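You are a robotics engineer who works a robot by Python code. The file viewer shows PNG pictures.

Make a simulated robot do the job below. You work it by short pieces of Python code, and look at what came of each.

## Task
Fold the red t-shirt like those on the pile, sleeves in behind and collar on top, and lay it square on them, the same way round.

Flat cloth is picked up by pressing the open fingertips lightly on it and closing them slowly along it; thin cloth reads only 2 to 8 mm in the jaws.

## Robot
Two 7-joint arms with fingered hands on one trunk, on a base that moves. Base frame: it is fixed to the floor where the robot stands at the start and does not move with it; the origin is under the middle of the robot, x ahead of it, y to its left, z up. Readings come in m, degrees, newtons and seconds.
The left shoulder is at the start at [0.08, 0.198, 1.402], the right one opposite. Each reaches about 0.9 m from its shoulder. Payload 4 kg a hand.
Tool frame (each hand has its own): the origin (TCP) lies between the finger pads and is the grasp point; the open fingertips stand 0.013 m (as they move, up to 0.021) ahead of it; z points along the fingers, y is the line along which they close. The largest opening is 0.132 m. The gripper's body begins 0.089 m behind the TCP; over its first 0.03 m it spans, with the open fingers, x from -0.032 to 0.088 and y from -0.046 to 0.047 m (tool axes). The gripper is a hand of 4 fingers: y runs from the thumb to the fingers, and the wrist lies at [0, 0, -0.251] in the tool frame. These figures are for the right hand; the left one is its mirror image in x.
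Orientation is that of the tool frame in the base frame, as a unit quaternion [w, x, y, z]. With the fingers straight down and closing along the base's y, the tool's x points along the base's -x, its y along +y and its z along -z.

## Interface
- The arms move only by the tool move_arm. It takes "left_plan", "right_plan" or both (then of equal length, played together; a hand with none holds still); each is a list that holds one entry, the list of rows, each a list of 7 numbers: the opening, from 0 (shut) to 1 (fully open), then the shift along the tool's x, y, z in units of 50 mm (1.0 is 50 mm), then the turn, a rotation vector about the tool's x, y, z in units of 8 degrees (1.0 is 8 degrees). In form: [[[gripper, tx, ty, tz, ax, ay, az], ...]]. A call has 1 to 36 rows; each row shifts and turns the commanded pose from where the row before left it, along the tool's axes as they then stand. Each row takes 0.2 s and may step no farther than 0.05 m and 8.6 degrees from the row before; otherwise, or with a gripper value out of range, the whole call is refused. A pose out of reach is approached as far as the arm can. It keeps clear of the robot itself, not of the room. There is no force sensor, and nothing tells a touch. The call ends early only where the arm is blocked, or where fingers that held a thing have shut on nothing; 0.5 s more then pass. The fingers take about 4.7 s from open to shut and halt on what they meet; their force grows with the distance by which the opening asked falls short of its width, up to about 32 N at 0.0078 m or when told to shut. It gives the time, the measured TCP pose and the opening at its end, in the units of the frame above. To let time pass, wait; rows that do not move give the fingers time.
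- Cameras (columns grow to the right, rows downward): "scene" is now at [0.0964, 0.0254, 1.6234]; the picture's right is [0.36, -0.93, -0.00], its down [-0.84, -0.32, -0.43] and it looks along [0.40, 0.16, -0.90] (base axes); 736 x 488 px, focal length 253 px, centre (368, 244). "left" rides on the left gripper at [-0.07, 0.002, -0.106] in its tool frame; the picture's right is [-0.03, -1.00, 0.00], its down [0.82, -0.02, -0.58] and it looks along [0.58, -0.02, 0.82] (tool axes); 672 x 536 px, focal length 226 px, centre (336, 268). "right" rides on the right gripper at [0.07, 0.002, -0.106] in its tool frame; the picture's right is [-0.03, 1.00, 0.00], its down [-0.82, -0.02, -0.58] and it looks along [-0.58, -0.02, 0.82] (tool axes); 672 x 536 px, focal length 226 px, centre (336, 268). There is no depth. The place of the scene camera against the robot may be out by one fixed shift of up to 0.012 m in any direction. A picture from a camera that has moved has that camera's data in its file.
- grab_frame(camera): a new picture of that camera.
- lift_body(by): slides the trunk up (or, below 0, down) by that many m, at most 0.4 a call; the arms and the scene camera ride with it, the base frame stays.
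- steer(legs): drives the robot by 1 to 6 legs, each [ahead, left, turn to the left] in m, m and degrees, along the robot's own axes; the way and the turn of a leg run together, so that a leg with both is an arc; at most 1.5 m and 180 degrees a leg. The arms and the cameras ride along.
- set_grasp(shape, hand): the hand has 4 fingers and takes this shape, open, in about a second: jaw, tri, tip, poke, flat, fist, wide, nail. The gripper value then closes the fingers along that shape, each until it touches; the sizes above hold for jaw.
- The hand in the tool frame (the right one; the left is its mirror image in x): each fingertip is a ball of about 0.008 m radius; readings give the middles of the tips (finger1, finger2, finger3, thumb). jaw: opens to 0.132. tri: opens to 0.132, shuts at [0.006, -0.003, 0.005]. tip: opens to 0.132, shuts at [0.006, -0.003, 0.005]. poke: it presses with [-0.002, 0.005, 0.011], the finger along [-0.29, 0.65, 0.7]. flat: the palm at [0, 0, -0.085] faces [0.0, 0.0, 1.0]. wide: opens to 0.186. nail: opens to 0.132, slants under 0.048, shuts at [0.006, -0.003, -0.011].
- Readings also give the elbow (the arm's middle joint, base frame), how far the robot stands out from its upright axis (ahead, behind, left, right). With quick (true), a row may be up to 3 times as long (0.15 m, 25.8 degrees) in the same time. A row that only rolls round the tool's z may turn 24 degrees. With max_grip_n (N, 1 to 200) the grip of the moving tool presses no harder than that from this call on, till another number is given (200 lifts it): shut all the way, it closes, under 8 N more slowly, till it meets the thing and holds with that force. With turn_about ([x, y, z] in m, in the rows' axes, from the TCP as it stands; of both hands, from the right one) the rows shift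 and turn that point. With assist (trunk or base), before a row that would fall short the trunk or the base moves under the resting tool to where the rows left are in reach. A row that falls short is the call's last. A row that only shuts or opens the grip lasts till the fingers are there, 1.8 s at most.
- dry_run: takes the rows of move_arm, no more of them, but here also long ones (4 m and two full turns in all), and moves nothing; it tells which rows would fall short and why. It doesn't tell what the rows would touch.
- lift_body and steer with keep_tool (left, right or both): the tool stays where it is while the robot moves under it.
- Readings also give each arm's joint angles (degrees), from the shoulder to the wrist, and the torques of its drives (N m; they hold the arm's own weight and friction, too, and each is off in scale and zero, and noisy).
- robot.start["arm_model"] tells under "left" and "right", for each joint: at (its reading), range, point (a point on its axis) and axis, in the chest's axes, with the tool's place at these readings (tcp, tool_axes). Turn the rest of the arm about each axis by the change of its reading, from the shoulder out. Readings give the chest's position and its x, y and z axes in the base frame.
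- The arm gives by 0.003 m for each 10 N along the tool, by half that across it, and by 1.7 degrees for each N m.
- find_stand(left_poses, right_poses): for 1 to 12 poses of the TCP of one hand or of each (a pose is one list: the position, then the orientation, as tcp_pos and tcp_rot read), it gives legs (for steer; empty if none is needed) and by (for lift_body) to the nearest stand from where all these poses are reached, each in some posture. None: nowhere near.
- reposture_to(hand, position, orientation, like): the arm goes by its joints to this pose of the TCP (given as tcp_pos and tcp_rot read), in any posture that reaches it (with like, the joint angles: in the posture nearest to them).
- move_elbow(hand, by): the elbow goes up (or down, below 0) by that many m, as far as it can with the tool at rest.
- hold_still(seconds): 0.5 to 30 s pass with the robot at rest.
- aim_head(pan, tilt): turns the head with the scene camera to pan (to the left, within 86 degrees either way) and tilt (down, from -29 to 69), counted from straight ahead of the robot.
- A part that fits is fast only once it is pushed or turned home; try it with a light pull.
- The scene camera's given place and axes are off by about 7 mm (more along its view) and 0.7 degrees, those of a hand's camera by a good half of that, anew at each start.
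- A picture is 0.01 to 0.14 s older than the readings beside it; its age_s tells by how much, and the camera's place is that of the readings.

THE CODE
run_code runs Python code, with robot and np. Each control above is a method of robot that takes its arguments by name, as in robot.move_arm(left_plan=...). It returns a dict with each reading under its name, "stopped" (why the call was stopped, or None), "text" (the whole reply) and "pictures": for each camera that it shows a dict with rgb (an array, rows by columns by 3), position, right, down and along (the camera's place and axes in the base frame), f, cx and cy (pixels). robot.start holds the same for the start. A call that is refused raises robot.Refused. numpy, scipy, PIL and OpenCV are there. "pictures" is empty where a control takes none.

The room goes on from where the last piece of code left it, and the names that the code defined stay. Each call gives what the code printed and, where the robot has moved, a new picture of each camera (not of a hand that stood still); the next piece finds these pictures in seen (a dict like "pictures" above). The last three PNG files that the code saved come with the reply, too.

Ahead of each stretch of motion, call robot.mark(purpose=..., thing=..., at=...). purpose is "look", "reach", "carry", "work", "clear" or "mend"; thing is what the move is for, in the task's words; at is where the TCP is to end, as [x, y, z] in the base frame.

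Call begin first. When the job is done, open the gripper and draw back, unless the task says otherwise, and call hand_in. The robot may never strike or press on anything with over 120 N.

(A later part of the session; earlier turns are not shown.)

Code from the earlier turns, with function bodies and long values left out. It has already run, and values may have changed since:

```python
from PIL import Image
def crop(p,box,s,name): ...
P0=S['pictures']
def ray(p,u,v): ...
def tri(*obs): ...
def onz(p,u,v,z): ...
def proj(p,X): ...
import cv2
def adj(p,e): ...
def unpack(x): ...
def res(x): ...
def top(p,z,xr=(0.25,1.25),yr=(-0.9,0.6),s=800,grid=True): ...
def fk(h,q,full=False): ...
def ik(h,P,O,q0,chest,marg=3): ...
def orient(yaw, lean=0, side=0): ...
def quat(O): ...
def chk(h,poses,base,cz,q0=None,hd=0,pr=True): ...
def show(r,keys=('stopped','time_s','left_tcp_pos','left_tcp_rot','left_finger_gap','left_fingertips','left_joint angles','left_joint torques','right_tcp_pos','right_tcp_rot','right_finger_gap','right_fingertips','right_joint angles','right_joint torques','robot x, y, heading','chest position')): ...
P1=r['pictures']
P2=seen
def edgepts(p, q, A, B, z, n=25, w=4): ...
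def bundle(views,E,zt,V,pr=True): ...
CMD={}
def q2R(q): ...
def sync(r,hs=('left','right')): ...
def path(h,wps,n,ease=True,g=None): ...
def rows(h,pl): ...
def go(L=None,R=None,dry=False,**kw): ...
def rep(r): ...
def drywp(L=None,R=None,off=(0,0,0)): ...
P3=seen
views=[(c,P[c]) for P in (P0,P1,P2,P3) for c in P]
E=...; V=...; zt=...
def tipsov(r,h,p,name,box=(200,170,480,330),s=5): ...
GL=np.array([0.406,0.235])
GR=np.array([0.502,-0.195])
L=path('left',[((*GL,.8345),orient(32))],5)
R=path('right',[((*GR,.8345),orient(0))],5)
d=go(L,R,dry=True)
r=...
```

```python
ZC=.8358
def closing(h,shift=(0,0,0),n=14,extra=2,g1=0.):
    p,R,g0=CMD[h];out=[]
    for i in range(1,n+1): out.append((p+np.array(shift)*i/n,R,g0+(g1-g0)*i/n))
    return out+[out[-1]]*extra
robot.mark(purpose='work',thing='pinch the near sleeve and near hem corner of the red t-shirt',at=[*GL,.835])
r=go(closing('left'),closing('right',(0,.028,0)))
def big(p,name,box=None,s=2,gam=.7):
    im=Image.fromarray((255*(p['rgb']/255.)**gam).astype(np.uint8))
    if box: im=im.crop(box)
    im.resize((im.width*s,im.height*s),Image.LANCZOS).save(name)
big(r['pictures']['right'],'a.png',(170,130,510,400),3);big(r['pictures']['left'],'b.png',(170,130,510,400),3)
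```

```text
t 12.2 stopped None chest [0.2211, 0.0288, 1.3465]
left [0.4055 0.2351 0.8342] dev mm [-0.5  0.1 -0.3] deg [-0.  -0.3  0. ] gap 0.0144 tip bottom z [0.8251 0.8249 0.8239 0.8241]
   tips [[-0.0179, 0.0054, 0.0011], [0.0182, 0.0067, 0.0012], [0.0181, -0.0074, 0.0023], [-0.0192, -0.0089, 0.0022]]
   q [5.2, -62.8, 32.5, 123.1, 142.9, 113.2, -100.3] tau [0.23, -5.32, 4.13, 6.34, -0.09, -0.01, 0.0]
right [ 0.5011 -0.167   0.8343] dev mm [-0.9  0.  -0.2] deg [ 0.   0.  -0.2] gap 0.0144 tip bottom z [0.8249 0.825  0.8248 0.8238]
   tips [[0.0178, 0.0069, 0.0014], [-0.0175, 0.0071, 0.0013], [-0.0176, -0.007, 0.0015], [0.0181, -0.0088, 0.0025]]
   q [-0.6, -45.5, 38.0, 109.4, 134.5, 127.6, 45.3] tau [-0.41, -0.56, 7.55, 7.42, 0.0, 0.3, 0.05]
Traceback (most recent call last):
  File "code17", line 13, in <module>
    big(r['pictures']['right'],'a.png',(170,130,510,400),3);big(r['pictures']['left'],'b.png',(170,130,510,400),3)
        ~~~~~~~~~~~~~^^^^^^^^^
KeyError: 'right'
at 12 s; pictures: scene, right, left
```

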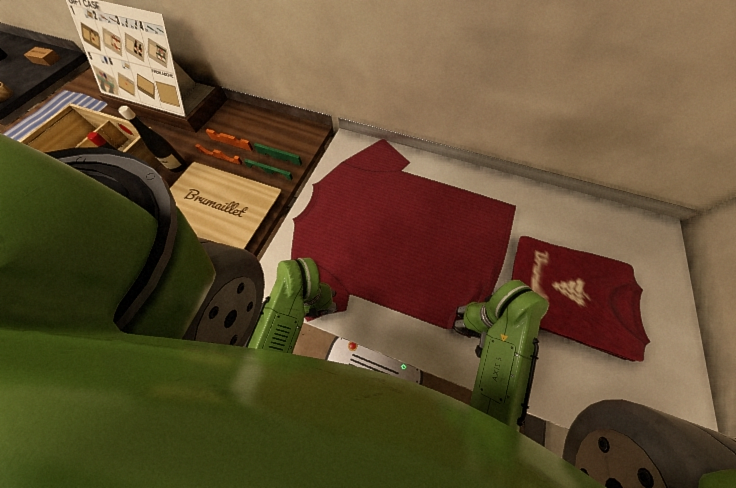

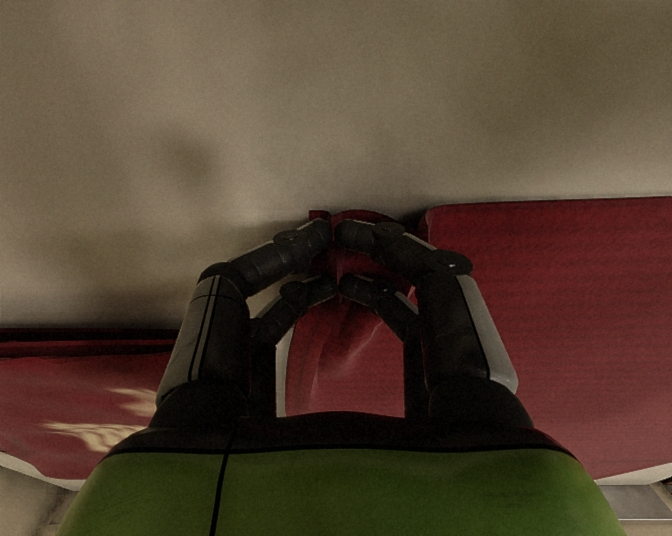

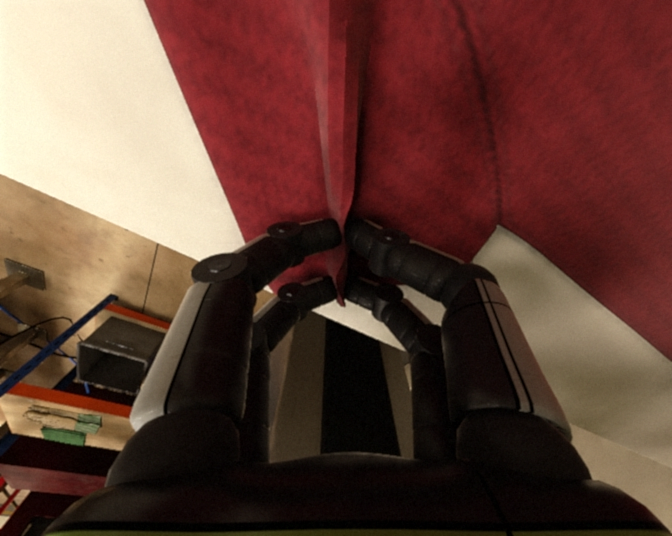

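```python
big(seen['right'],'a.png',(230,170,470,400),5,.55);big(seen['left'],'b.png',(230,130,470,360),5,.55)
Image.fromarray(top(adj(seen['scene'],E['scene']),.823)).save('c.png')
```

```text
at 12 s; pictures: a.png, b.png, c.png
```

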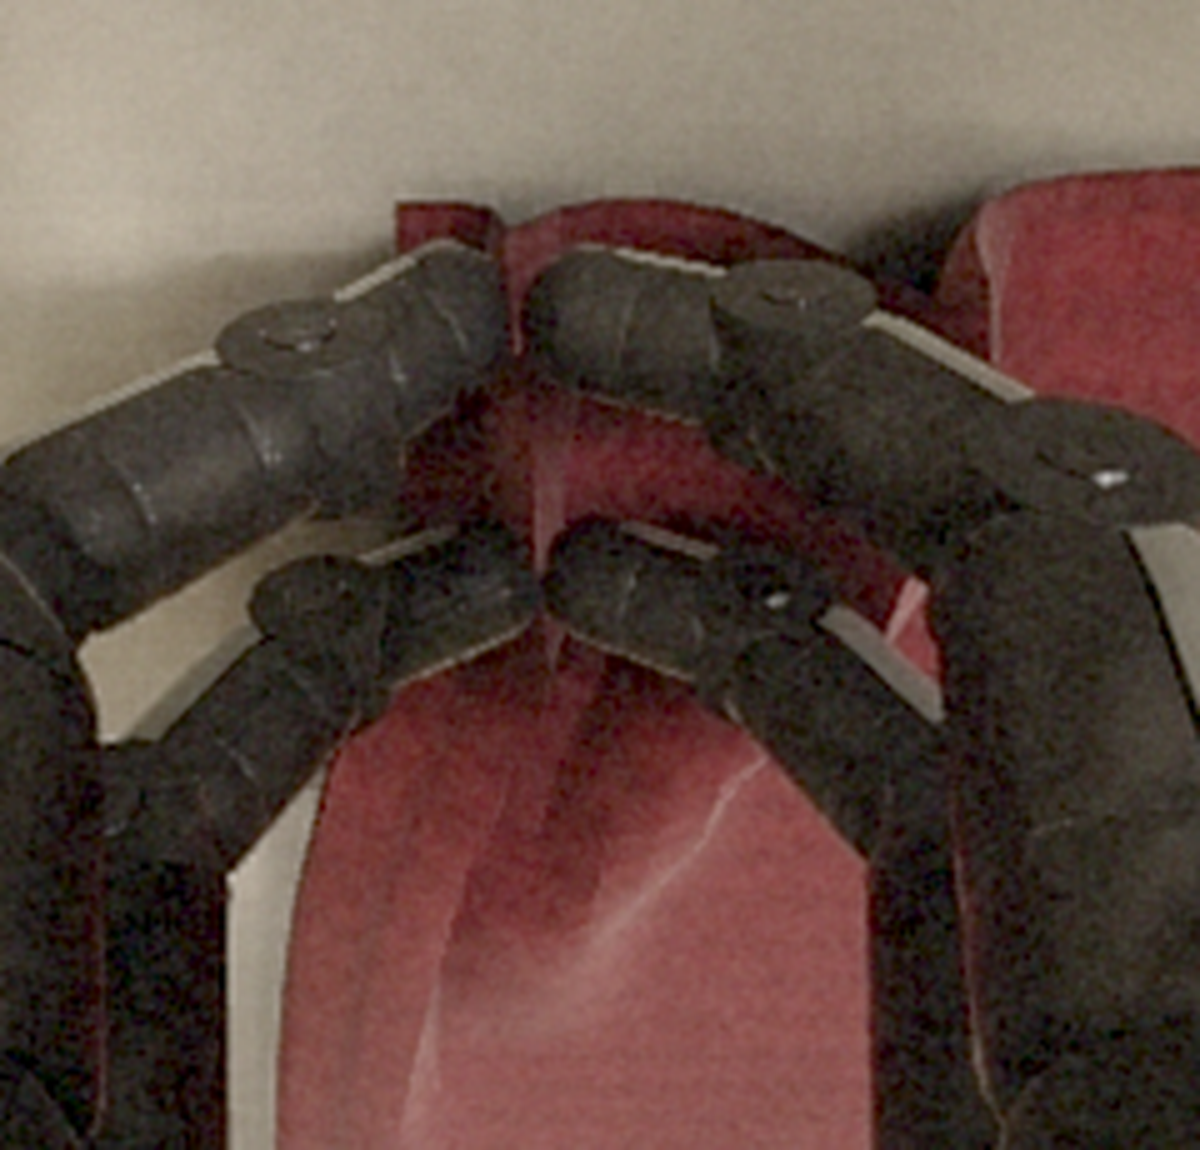

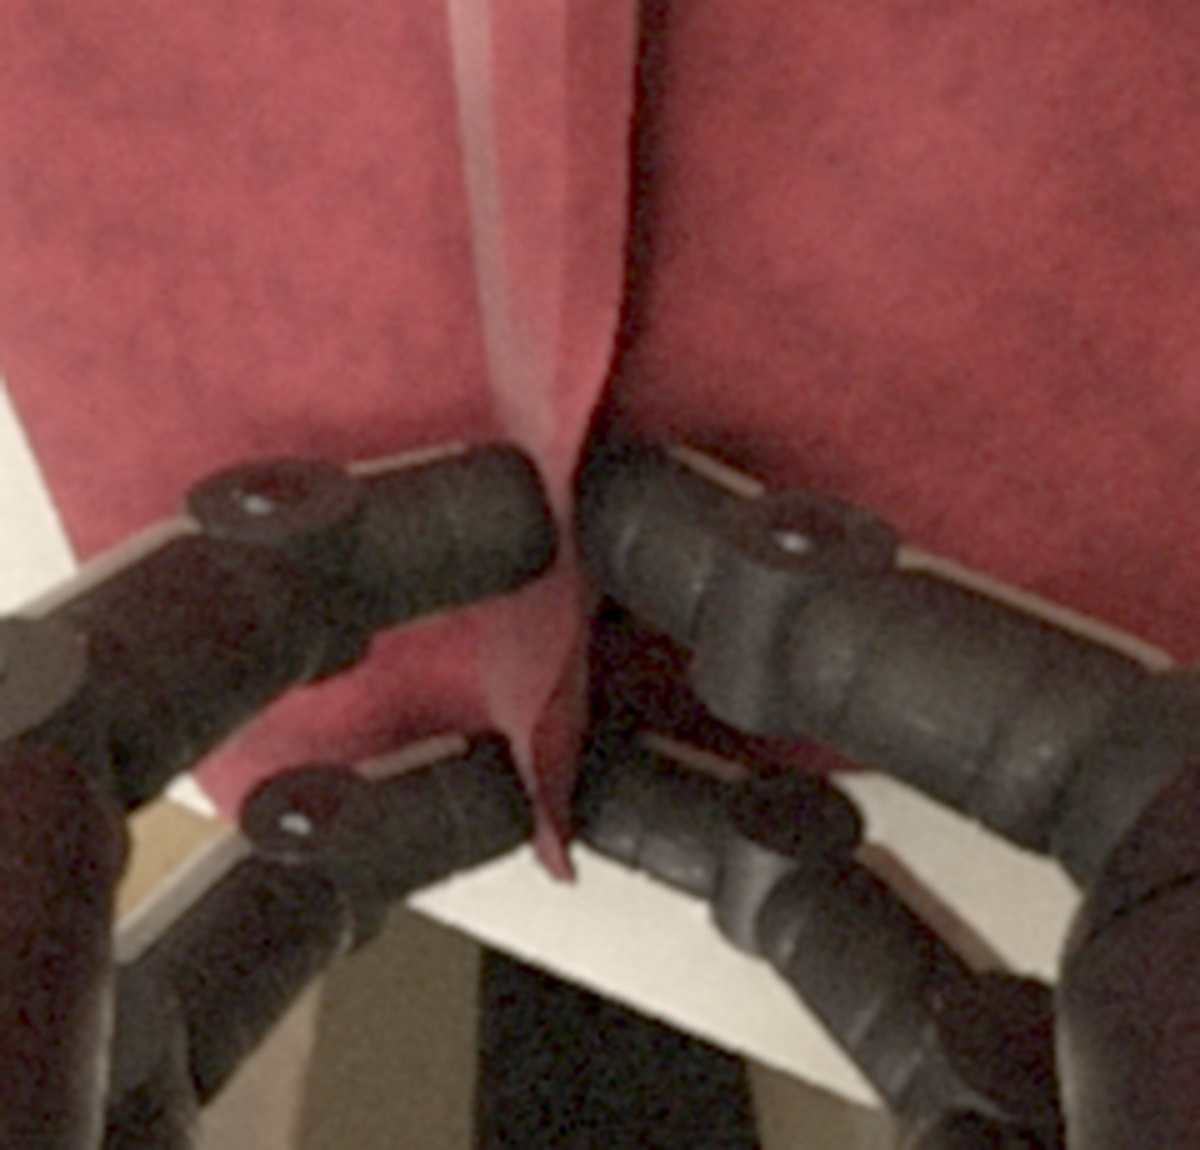

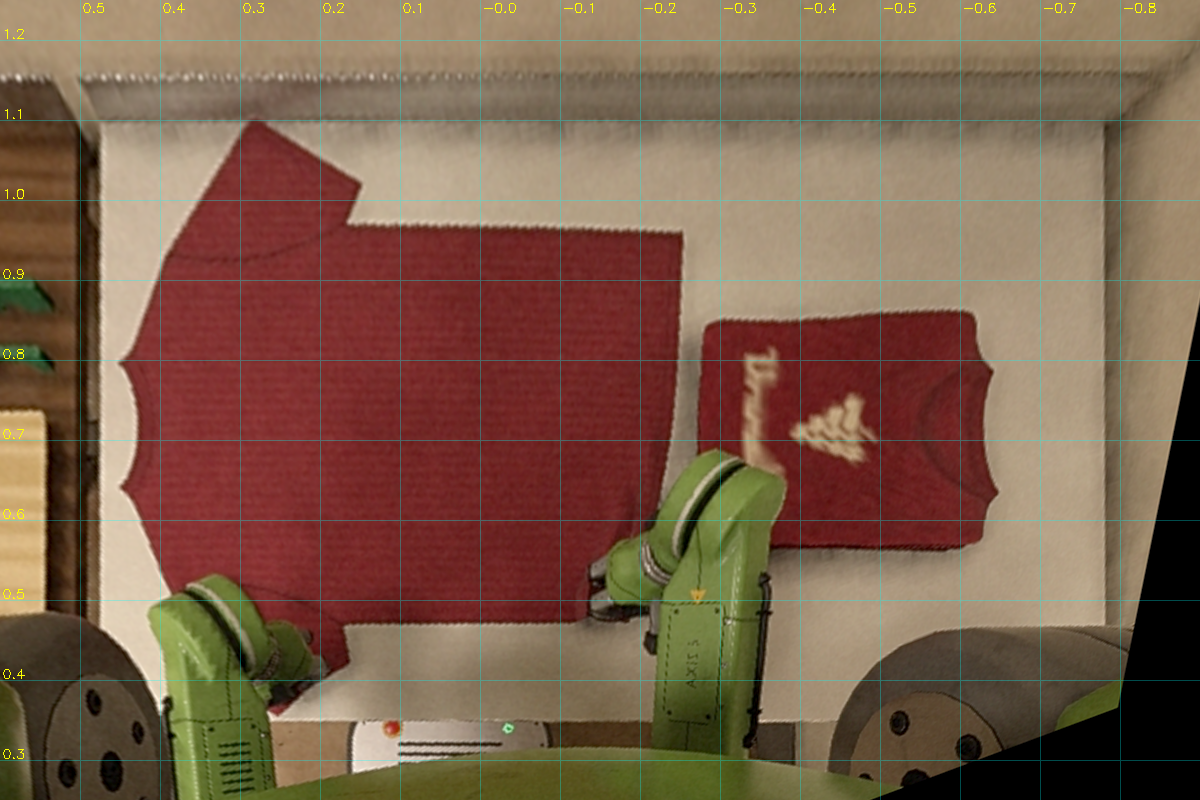

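```python
L=path('left',[((.420,.235,.875),orient(30)),((.485,.235,.935),orient(20,0)),((.565,.235,.962),orient(10,-4))],11)
R=path('right',[((.508,-.180,.856),orient(0,-2)),((.533,-.198,.878),orient(0,-9)),((.562,-.206,.888),orient(0,-18))],11)
d=go(L,R,dry=True)
if 'fall short' not in d['text']:
    robot.mark(purpose='work',thing='fold the near side and sleeve of the red t-shirt in',at=[.735,.235,.85])
    r=go(L,R)
```

```text
every row is in reach
left fingertips at the last pose, as now bent (base frame): [[0.581, 0.244, 0.959], [0.546, 0.239, 0.962], [0.548, 0.224, 0.961], [0.585, 0.231, 0.958]]
right fingertips at the last pose, as now bent (base frame): [[0.544, -0.199, 0.892], [0.579, -0.198, 0.881], [0.578, -0.212, 0.88], [0.544, -0.214, 0.891]]
t 17.2 stopped None chest [0.2227, 0.0289, 1.3498]
left [0.5654 0.2346 0.9614] dev mm [ 0.4 -0.4 -0.6] deg [ 0.1 -0.1  0.1] gap 0.014 tip bottom z [0.9512 0.9535 0.9522 0.9498]
   tips [[-0.0179, 0.0054, 0.0011], [0.0182, 0.0067, 0.0012], [0.0181, -0.0074, 0.0023], [-0.0192, -0.0089, 0.0022]]
   q [1.7, -53.5, 85.6, 80.8, 110.1, 159.0, -151.3] tau [0.39, 3.79, 10.29, 6.68, 0.14, -0.05, 0.02]
right [ 0.562  -0.2056  0.8875] dev mm [ 0.   0.4 -0.5] deg [ 0.1 -0.3  0.2] gap 0.014 tip bottom z [0.8836 0.873  0.8732 0.8826]
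   tips [[0.0178, 0.0069, 0.0014], [-0.0175, 0.0071, 0.0013], [-0.0185, -0.0074, 0.0007], [0.0181, -0.0088, 0.0025]]
   q [6.2, -36.8, 75.1, 62.4, 102.6, 165.0, 7.5] tau [-0.59, 3.84, 13.43, 6.75, -0.13, 0.1, 0.09]
at 17 s; pictures: scene, right, left
```

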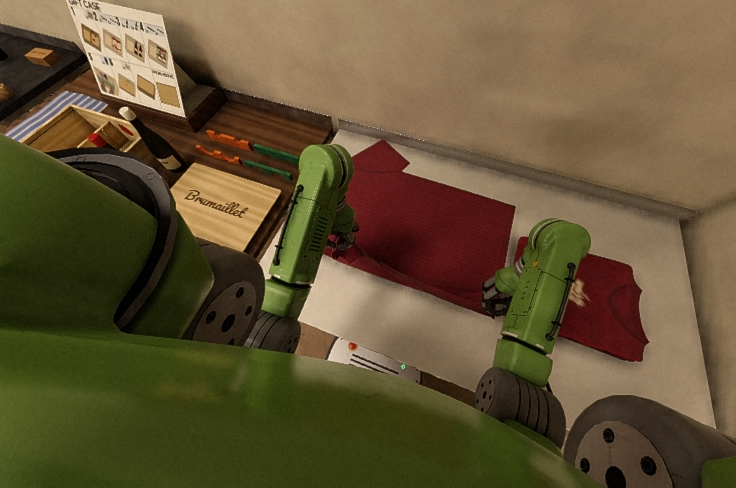

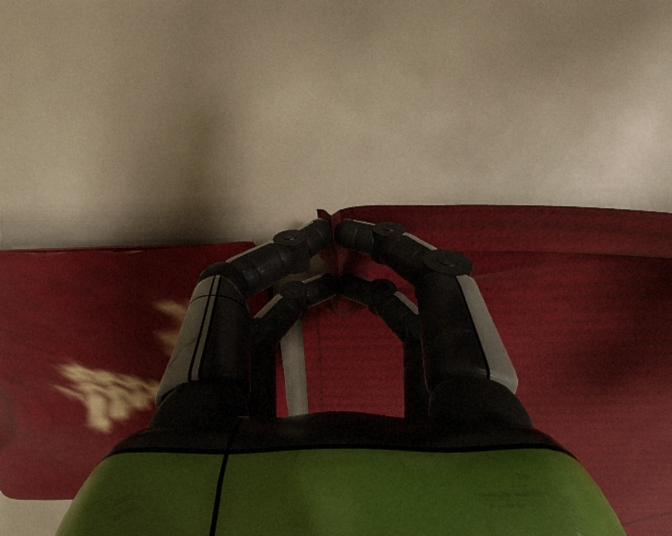

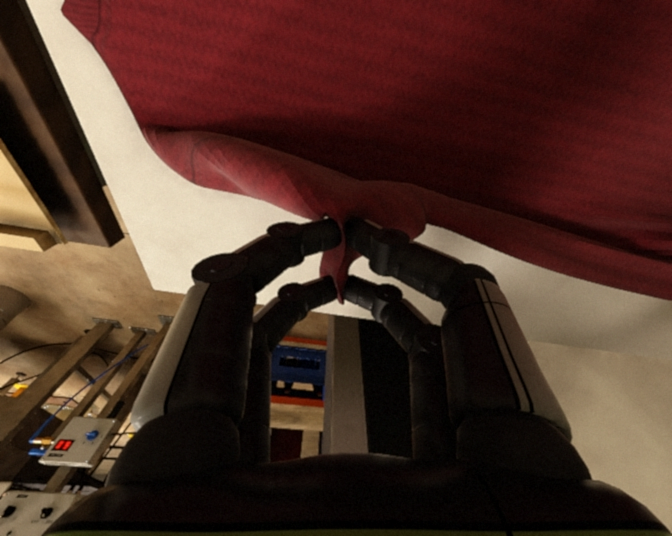

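```python
def tv(c,name,z=.823,p=None,**k):
    Image.fromarray(top(adj((p or seen)[c],E[c]),z,**k)).save(name)
tv('scene','a.png',xr=(.35,1.15),yr=(-.4,.55),s=1300);tv('left','b.png',xr=(.35,.95),yr=(-.2,.55),s=1500);big(seen['right'],'c.png',(230,170,672,420),3,.55)
```

```text
at 17 s; pictures: a.png, b.png, c.png
```

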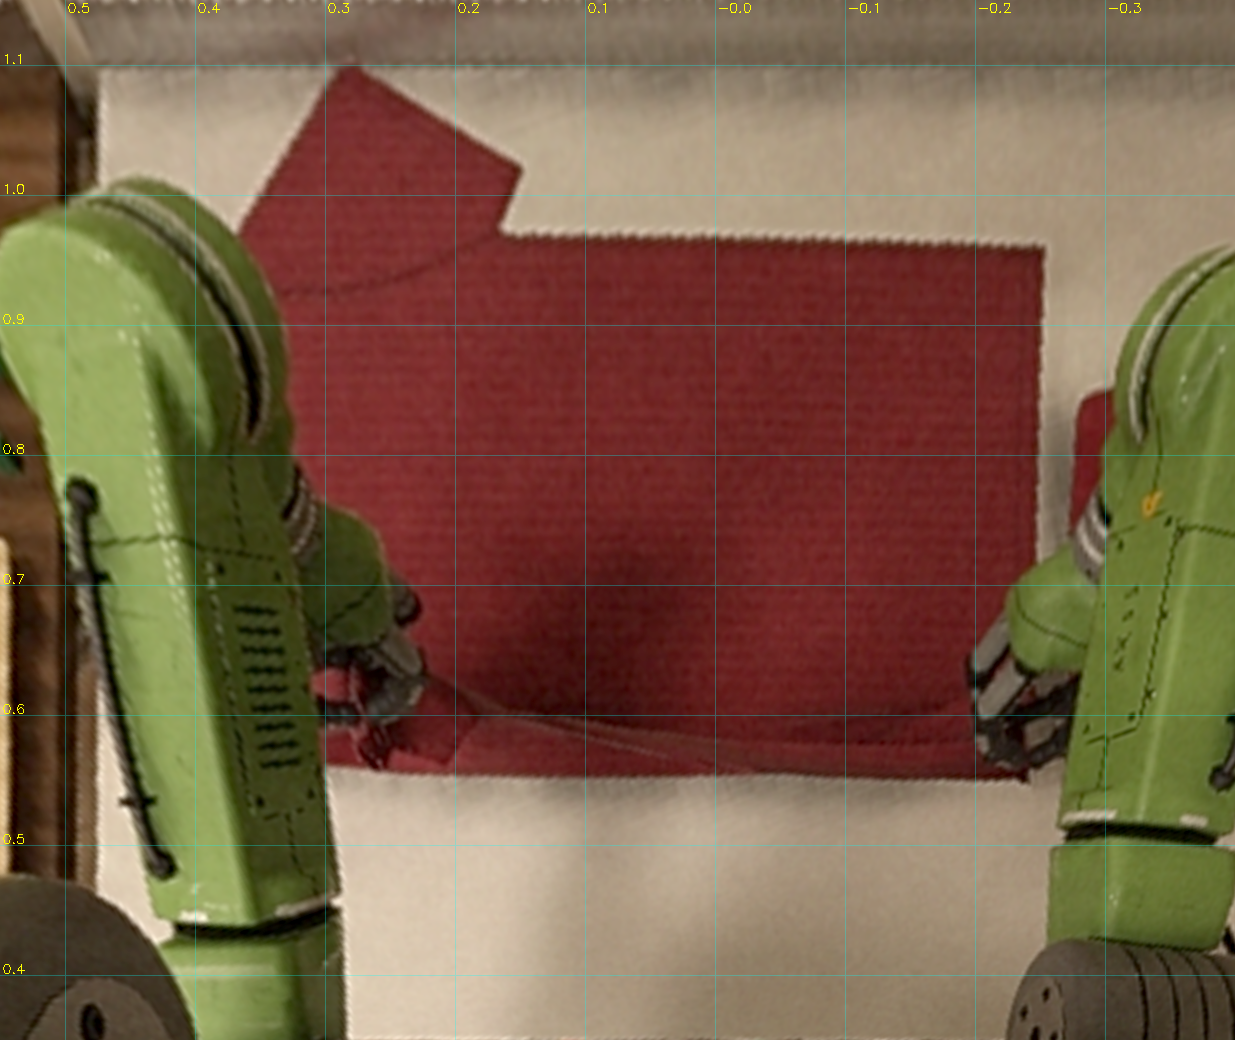

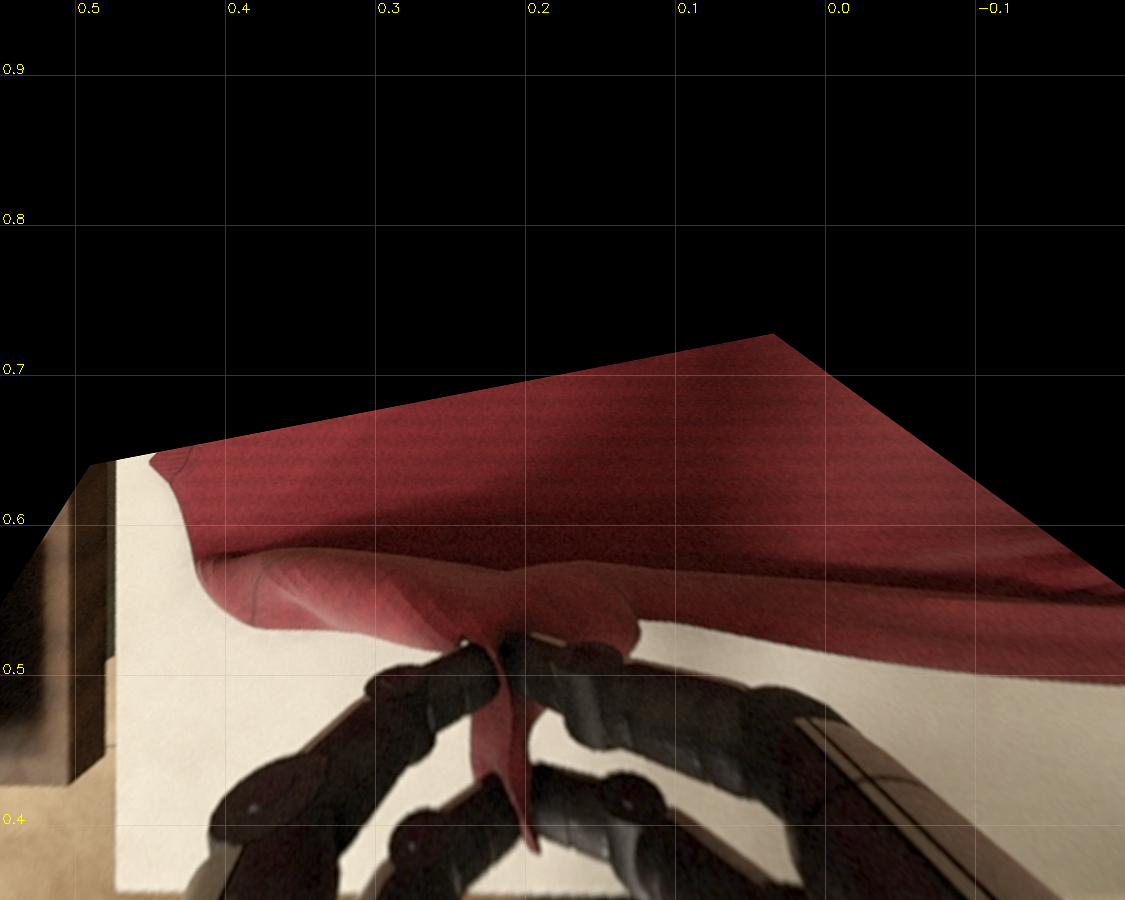

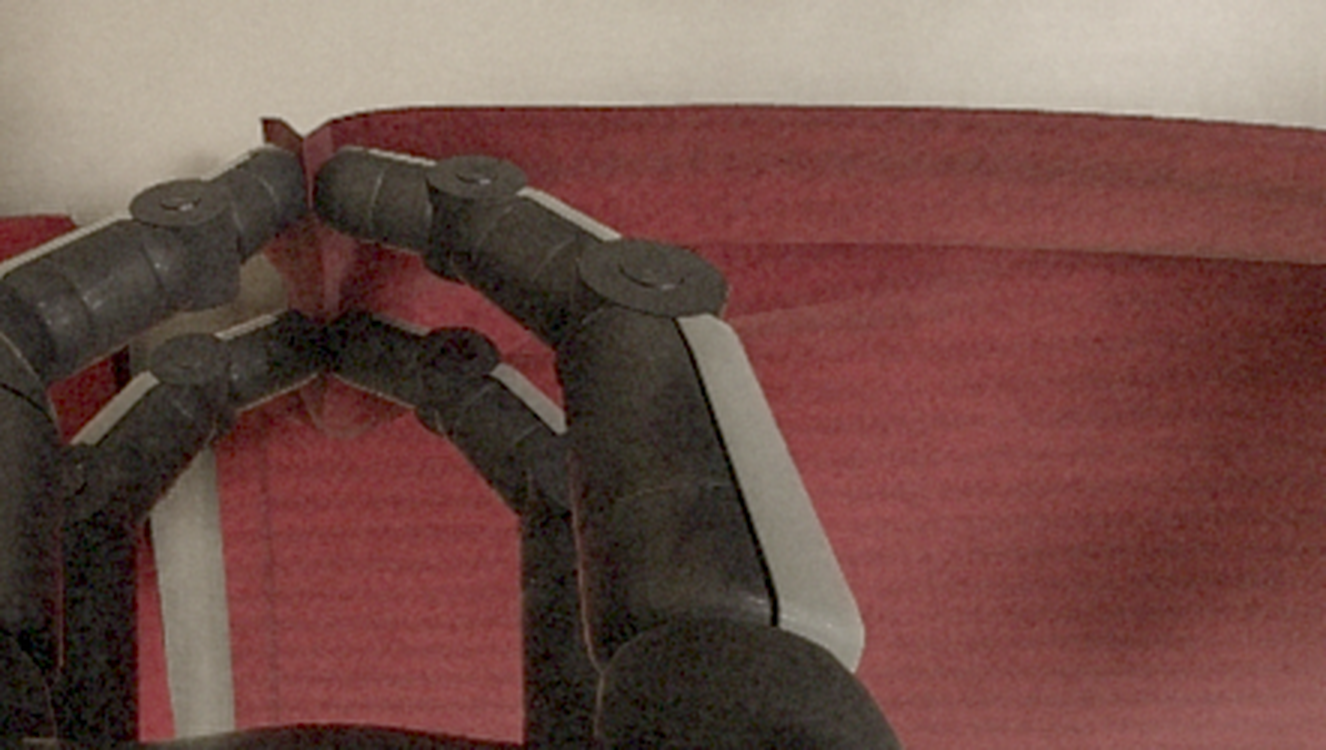

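```python
qL=np.array(r['left_joint angles']);qR=np.array(r['right_joint angles'])
for bx,cz in((.222,1.35),(.222,1.42),(.30,1.35),(.36,1.35),(.36,1.42),(.40,1.42),(.36,1.30)):
    out=[]
    for h,P,q in(('right',(.63,-.208,.852),qR),('left',(.735,.235,.865),qL)):
        best=None
        for ln in range(0,90,5):
            (q,e,_),=chk(h,[(P,orient(0,-ln))],(bx,.029),cz,q,pr=False)
            if e<1.5:best=(ln,np.round(q).astype(int).tolist())
        out.append(best)
    print(bx,cz,out)
```

```text
0.222 1.35 [(55, [4, 48, 6, 8, 105, 161, 14]), (35, [1, 52, 6, 15, 126, 139, -144])]
0.222 1.42 [(45, [4, 39, 8, 15, 125, 137, 34]), (25, [1, 37, 17, 19, 138, 121, -132])]
0.3 1.35 [(70, [5, 62, -19, 5, 104, 161, 15]), (50, [1, 45, 16, 6, 109, 159, -161])]
0.36 1.35 [(45, [6, -27, 90, 10, 104, 161, 12]), (40, [1, -1, 71, 7, 108, 161, -163])]
0.36 1.42 [(70, [5, 37, -1, 12, 103, 161, 14]), (55, [1, 51, -12, 19, 120, 147, -150])]
0.4 1.42 [(60, [6, -6, 56, 8, 103, 161, 13]), (60, [1, 35, 12, 8, 113, 155, -157])]
0.36 1.3 [(20, [8, -58, 88, 68, 105, 161, 9]), (20, [1, -31, 89, 39, 108, 161, -163])]
at 17 s; pictures: none, as the robot has not moved
```

```python
L=path('left',[((.645,.238,.935),orient(7,-12)),((.695,.241,.893),orient(5,-27)),((.716,.243,.862),orient(5,-37))],11)
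R=path('right',[((.590,-.208,.880),orient(0,-27)),((.611,-.209,.869),orient(0,-41)),((.623,-.210,.859),orient(0,-53))],11)
d=go(L,R,dry=True)
if 'fall short' not in d['text']:
    r=go(L,R)
```

```text
right hand would fall short: row 9 (row 9: joint 4, 6 at its end (1 is at the shoulder); short by 0.003 m and 4.0 degrees; no clear posture reaches the last pose from here; it does with the base 0.141 m ahead and 0.141 to the left; it does with the tool turned by [6.0, -11.0, -8.0] degrees about the base axes; with assist the robot looks for a place from which the rows are in reach)
left fingertips at the last pose, as now bent (base frame): [[0.729, 0.251, 0.85], [0.701, 0.248, 0.872], [0.701, 0.234, 0.87], [0.73, 0.237, 0.848]]
right fingertips at the last pose, as now bent (base frame): [[0.611, -0.203, 0.873], [0.633, -0.202, 0.844], [0.633, -0.216, 0.844], [0.61, -0.218, 0.872]]
at 19 s; pictures: scene
```

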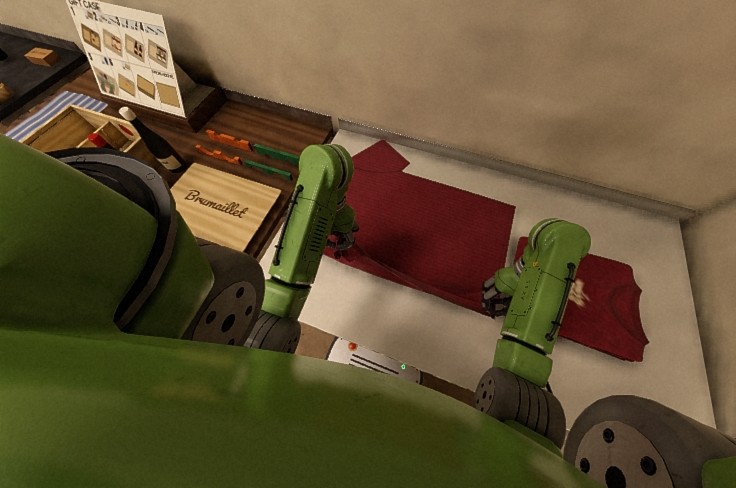

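```python
def dr(L=None,R=None):
    a={}
    if L is not None:a['left_plan']=[rows('left',L)]
    if R is not None:a['right_plan']=[rows('right',R)]
    t=robot.dry_run(**a)['text'];t='\n'.join(l for l in t.split('\n') if 'fingertips' not in l);print(t[:420]);return 'fall short' not in t
for ln,sd in((50,0),(47,0),(44,0),(50,10),(50,-10)):
    print(ln,sd)
    R=path('right',[((.590,-.208,.878),orient(0,-25,sd*.3)),((.611,-.209,.866),orient(0,-36,sd*.7)),((.622,-.210,.857),orient(0,-ln,sd))],11)
    dr(R=R)
```

```text
50 0
every row is in reach
47 0
every row is in reach
44 0
every row is in reach
50 10
every row is in reach
50 -10
every row is in reach
at 22 s; pictures: scene
```

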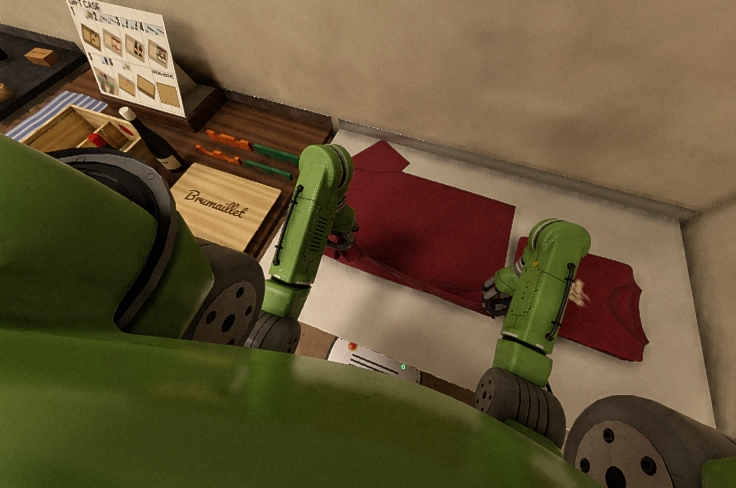

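```python
R=path('right',[((.590,-.208,.878),orient(0,-25)),((.611,-.209,.866),orient(0,-36)),((.622,-.210,.857),orient(0,-50))],11)
r=go(L,R)
```

```text
t 26.4 stopped None chest [0.2257, 0.029, 1.3427]
left [0.716  0.2433 0.8611] dev mm [ 0.   0.3 -0.9] deg [ 0. -0. -0.] gap 0.0137 tip bottom z [0.8418 0.8634 0.8617 0.8394]
   tips [[-0.0179, 0.0054, 0.0011], [0.0182, 0.0067, 0.0012], [0.0181, -0.0074, 0.0023], [-0.0192, -0.0089, 0.0022]]
   q [1.8, 40.7, 24.8, 9.3, 120.8, 145.5, -145.0] tau [0.23, 23.42, 11.15, 5.58, -0.06, 0.27, 0.0]
right [ 0.6218 -0.209   0.8559] dev mm [-0.2  1.  -1.1] deg [ 0.  -2.2  0.1] gap 0.014 tip bottom z [0.8602 0.8341 0.8337 0.8596]
   tips [[0.0178, 0.0069, 0.0014], [-0.0175, 0.0071, 0.0013], [-0.0185, -0.0074, 0.0007], [0.0181, -0.0088, 0.0025]]
   q [4.5, 20.6, 49.2, 0.8, 101.4, 164.4, 10.3] tau [-0.69, 11.32, 13.2, 6.19, -0.37, 0.24, 0.06]
at 26 s; pictures: scene, right, left
```

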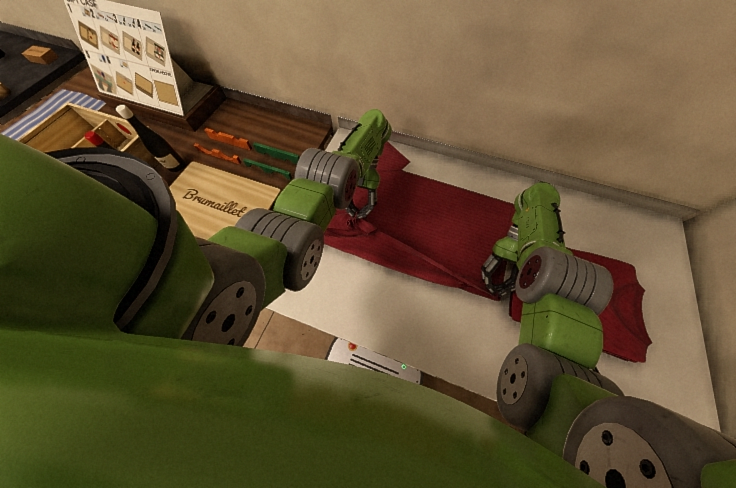

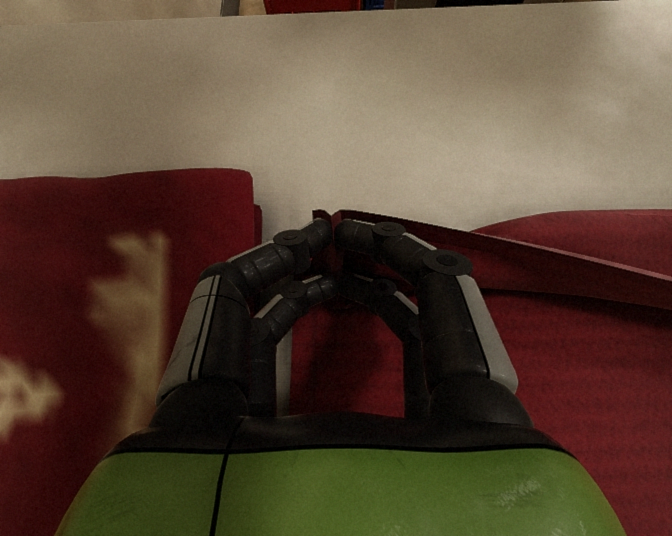

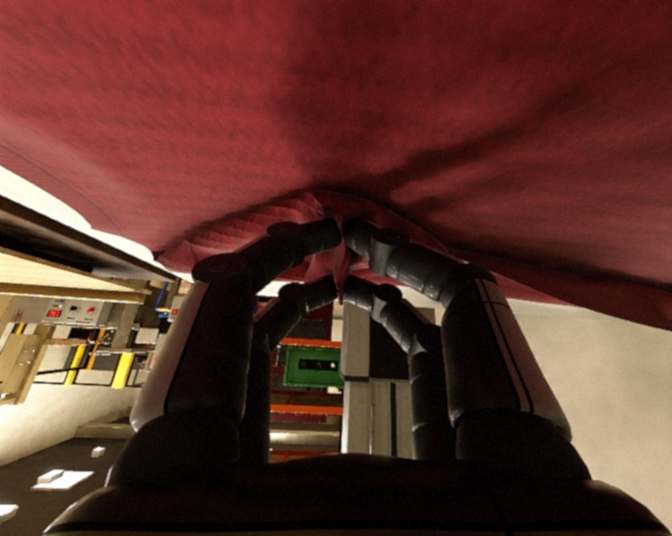

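```python
tv('scene','a.png',xr=(.35,1.15),yr=(-.4,.55),s=1300);tv('left','b.png',xr=(.35,.95),yr=(-.2,.55),s=1500);tv('right','c.png',xr=(.35,.95),yr=(-.45,.3),s=1500)
```

```text
at 26 s; pictures: a.png, b.png, c.png
```

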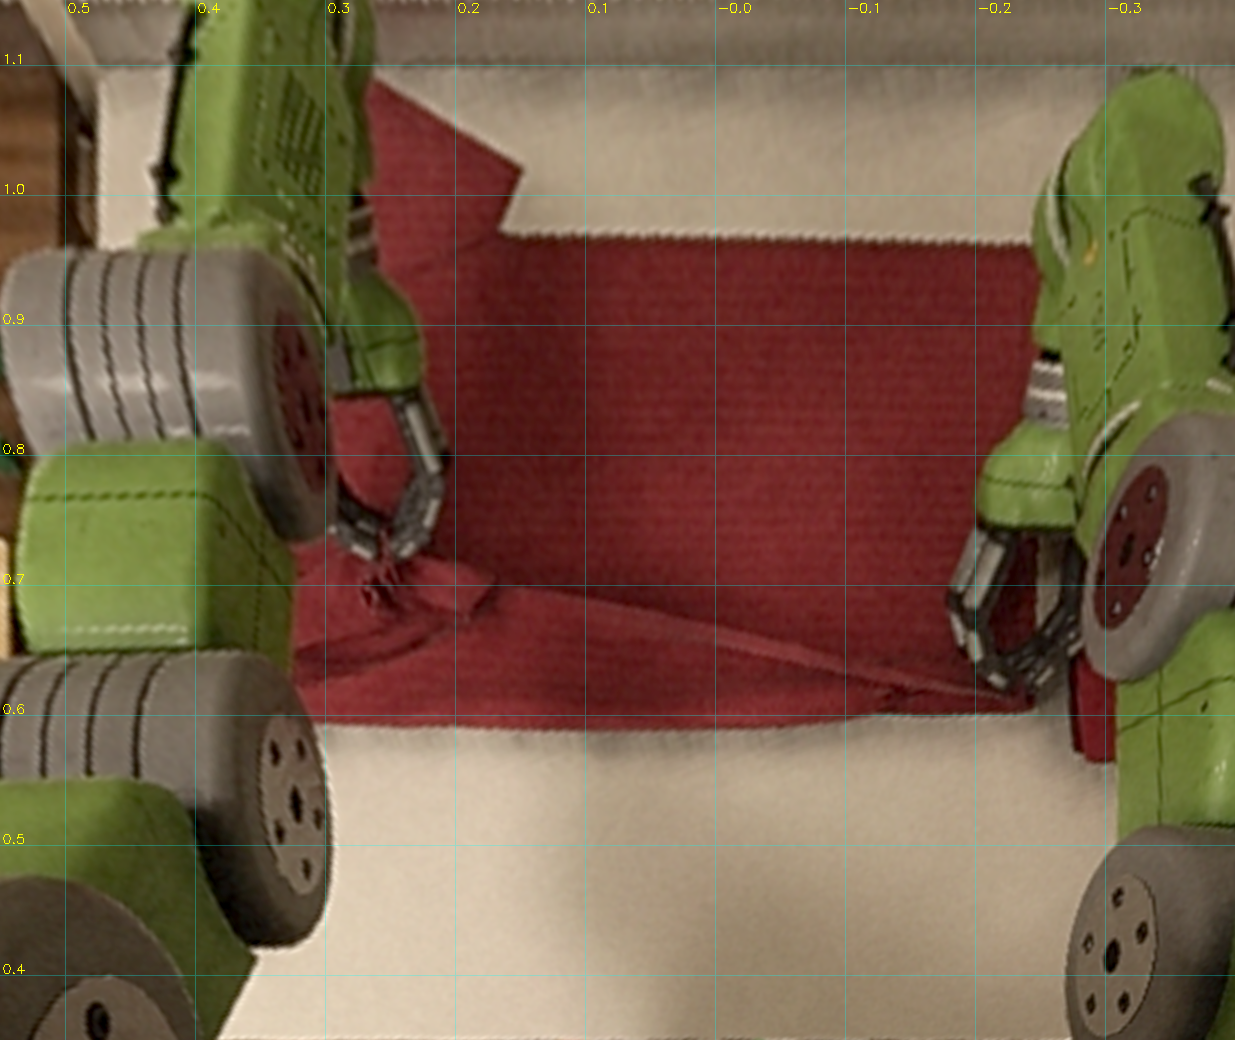

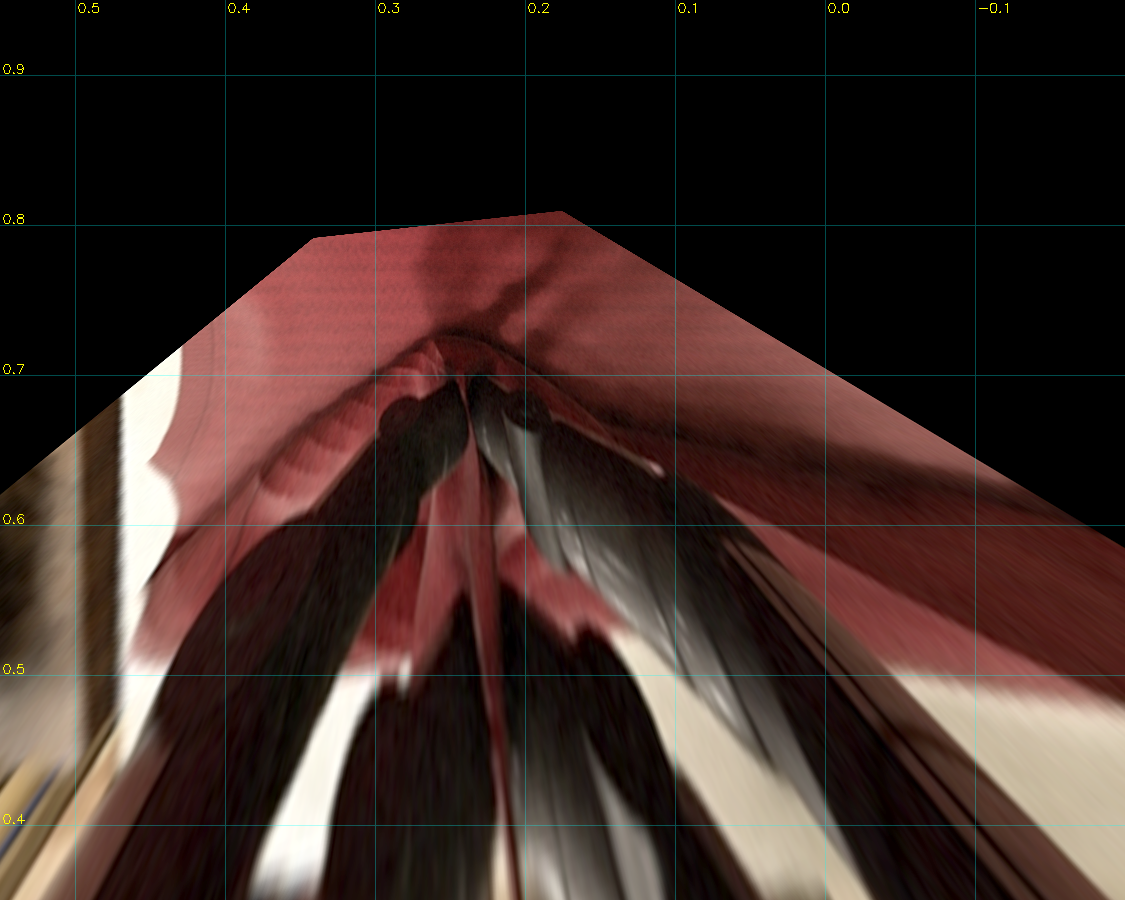

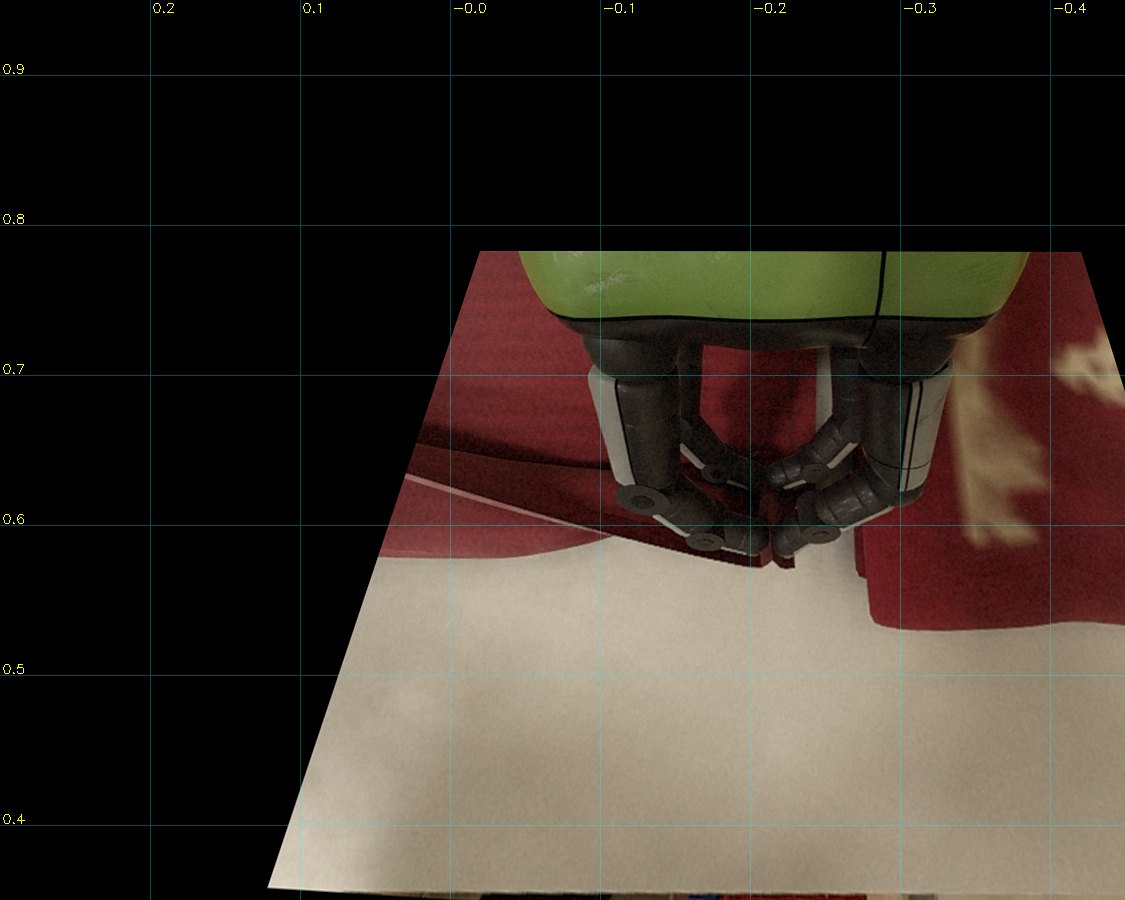

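```python
def hold(h,gs): return [(CMD[h][0],CMD[h][1],g) for g in gs]
gs=list(np.linspace(.12,.45,9))
L=hold('left',[.04,.08])+path('left',[((.742,.243,.885),orient(3,-26)),((.78,.243,.94),orient(0,-3))],9,g=gs)
R=hold('right',[.04,.08])+path('right',[((.652,-.21,.872),orient(0,-36)),((.72,-.205,.93),orient(0,-5))],9,g=gs)
if dr(L,R):
    robot.mark(purpose='clear',thing='near side of the red t-shirt',at=[.78,.243,.94])
    r=go(L,R)
```

```text
every row is in reach
t 31.6 stopped None chest [0.2252, 0.029, 1.3496]
left [0.7801 0.2437 0.9403] dev mm [0.1 0.7 0.3] deg [ 0.1 -0.3 -0. ] gap 0.0587 tip bottom z [0.9263 0.9283 0.9275 0.9257]
   tips [[-0.0175, 0.0373, 0.0052], [0.0178, 0.0375, 0.0049], [0.0191, -0.0374, 0.0056], [-0.019, -0.038, 0.0056]]
   q [2.0, 5.3, 61.1, 38.7, 127.4, 137.8, -144.4] tau [-0.34, 18.14, 12.15, 6.41, -0.12, 0.1, -0.02]
right [ 0.7165 -0.2042  0.9326] dev mm [-3.5  0.8  2.6] deg [ 0.4 -1.9  0.2] gap 0.0587 tip bottom z [0.9206 0.9186 0.9175 0.9197]
   tips [[0.0179, 0.0383, 0.0052], [-0.0172, 0.0386, 0.0053], [-0.0176, -0.038, 0.0059], [0.0186, -0.0369, 0.0057]]
   q [4.9, -11.9, 69.0, 51.0, 122.7, 144.4, 27.6] tau [-0.01, 7.96, 15.21, 7.32, -0.16, 0.35, 0.02]
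at 32 s; pictures: scene, right, left
```

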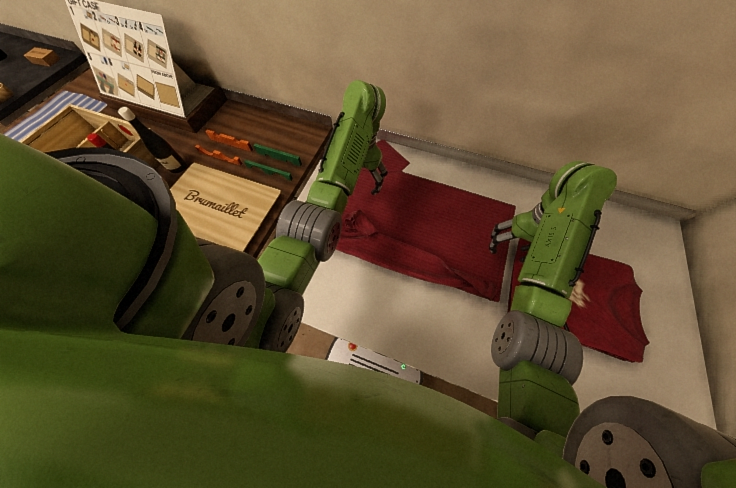

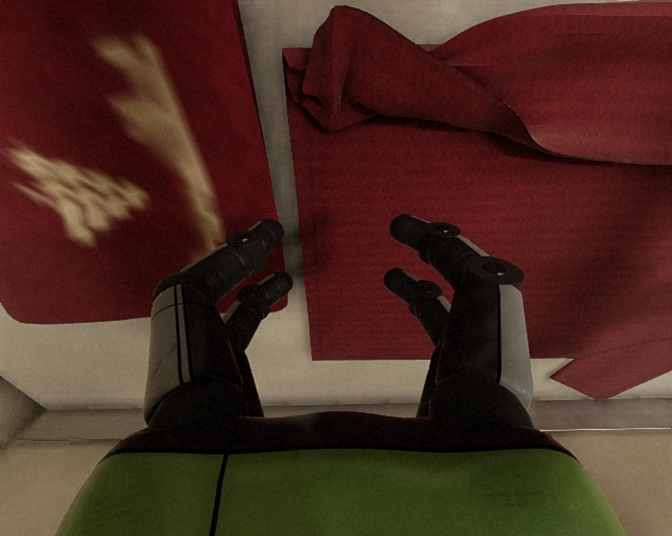

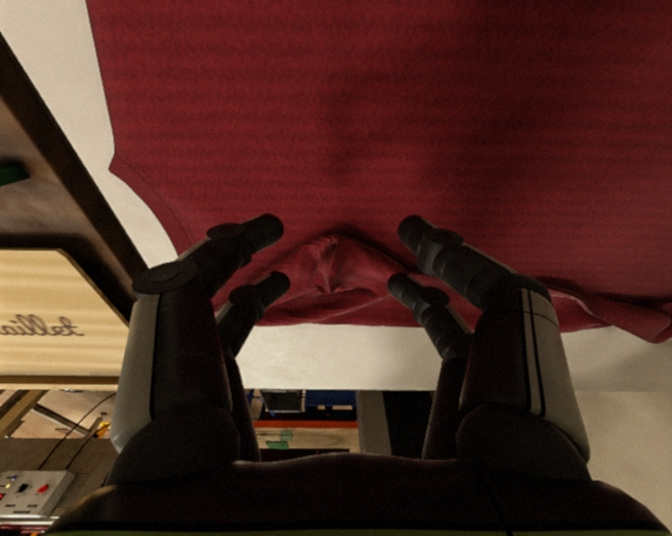

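```python
tv('scene','a.png',xr=(.5,.9),yr=(-.35,.5),s=1600);big(seen['right'],'b.png',(240,0,672,200),3,.5);big(seen['left'],'c.png',(180,200,672,380),3,.5)
```

```text
at 32 s; pictures: a.png, b.png, c.png
```

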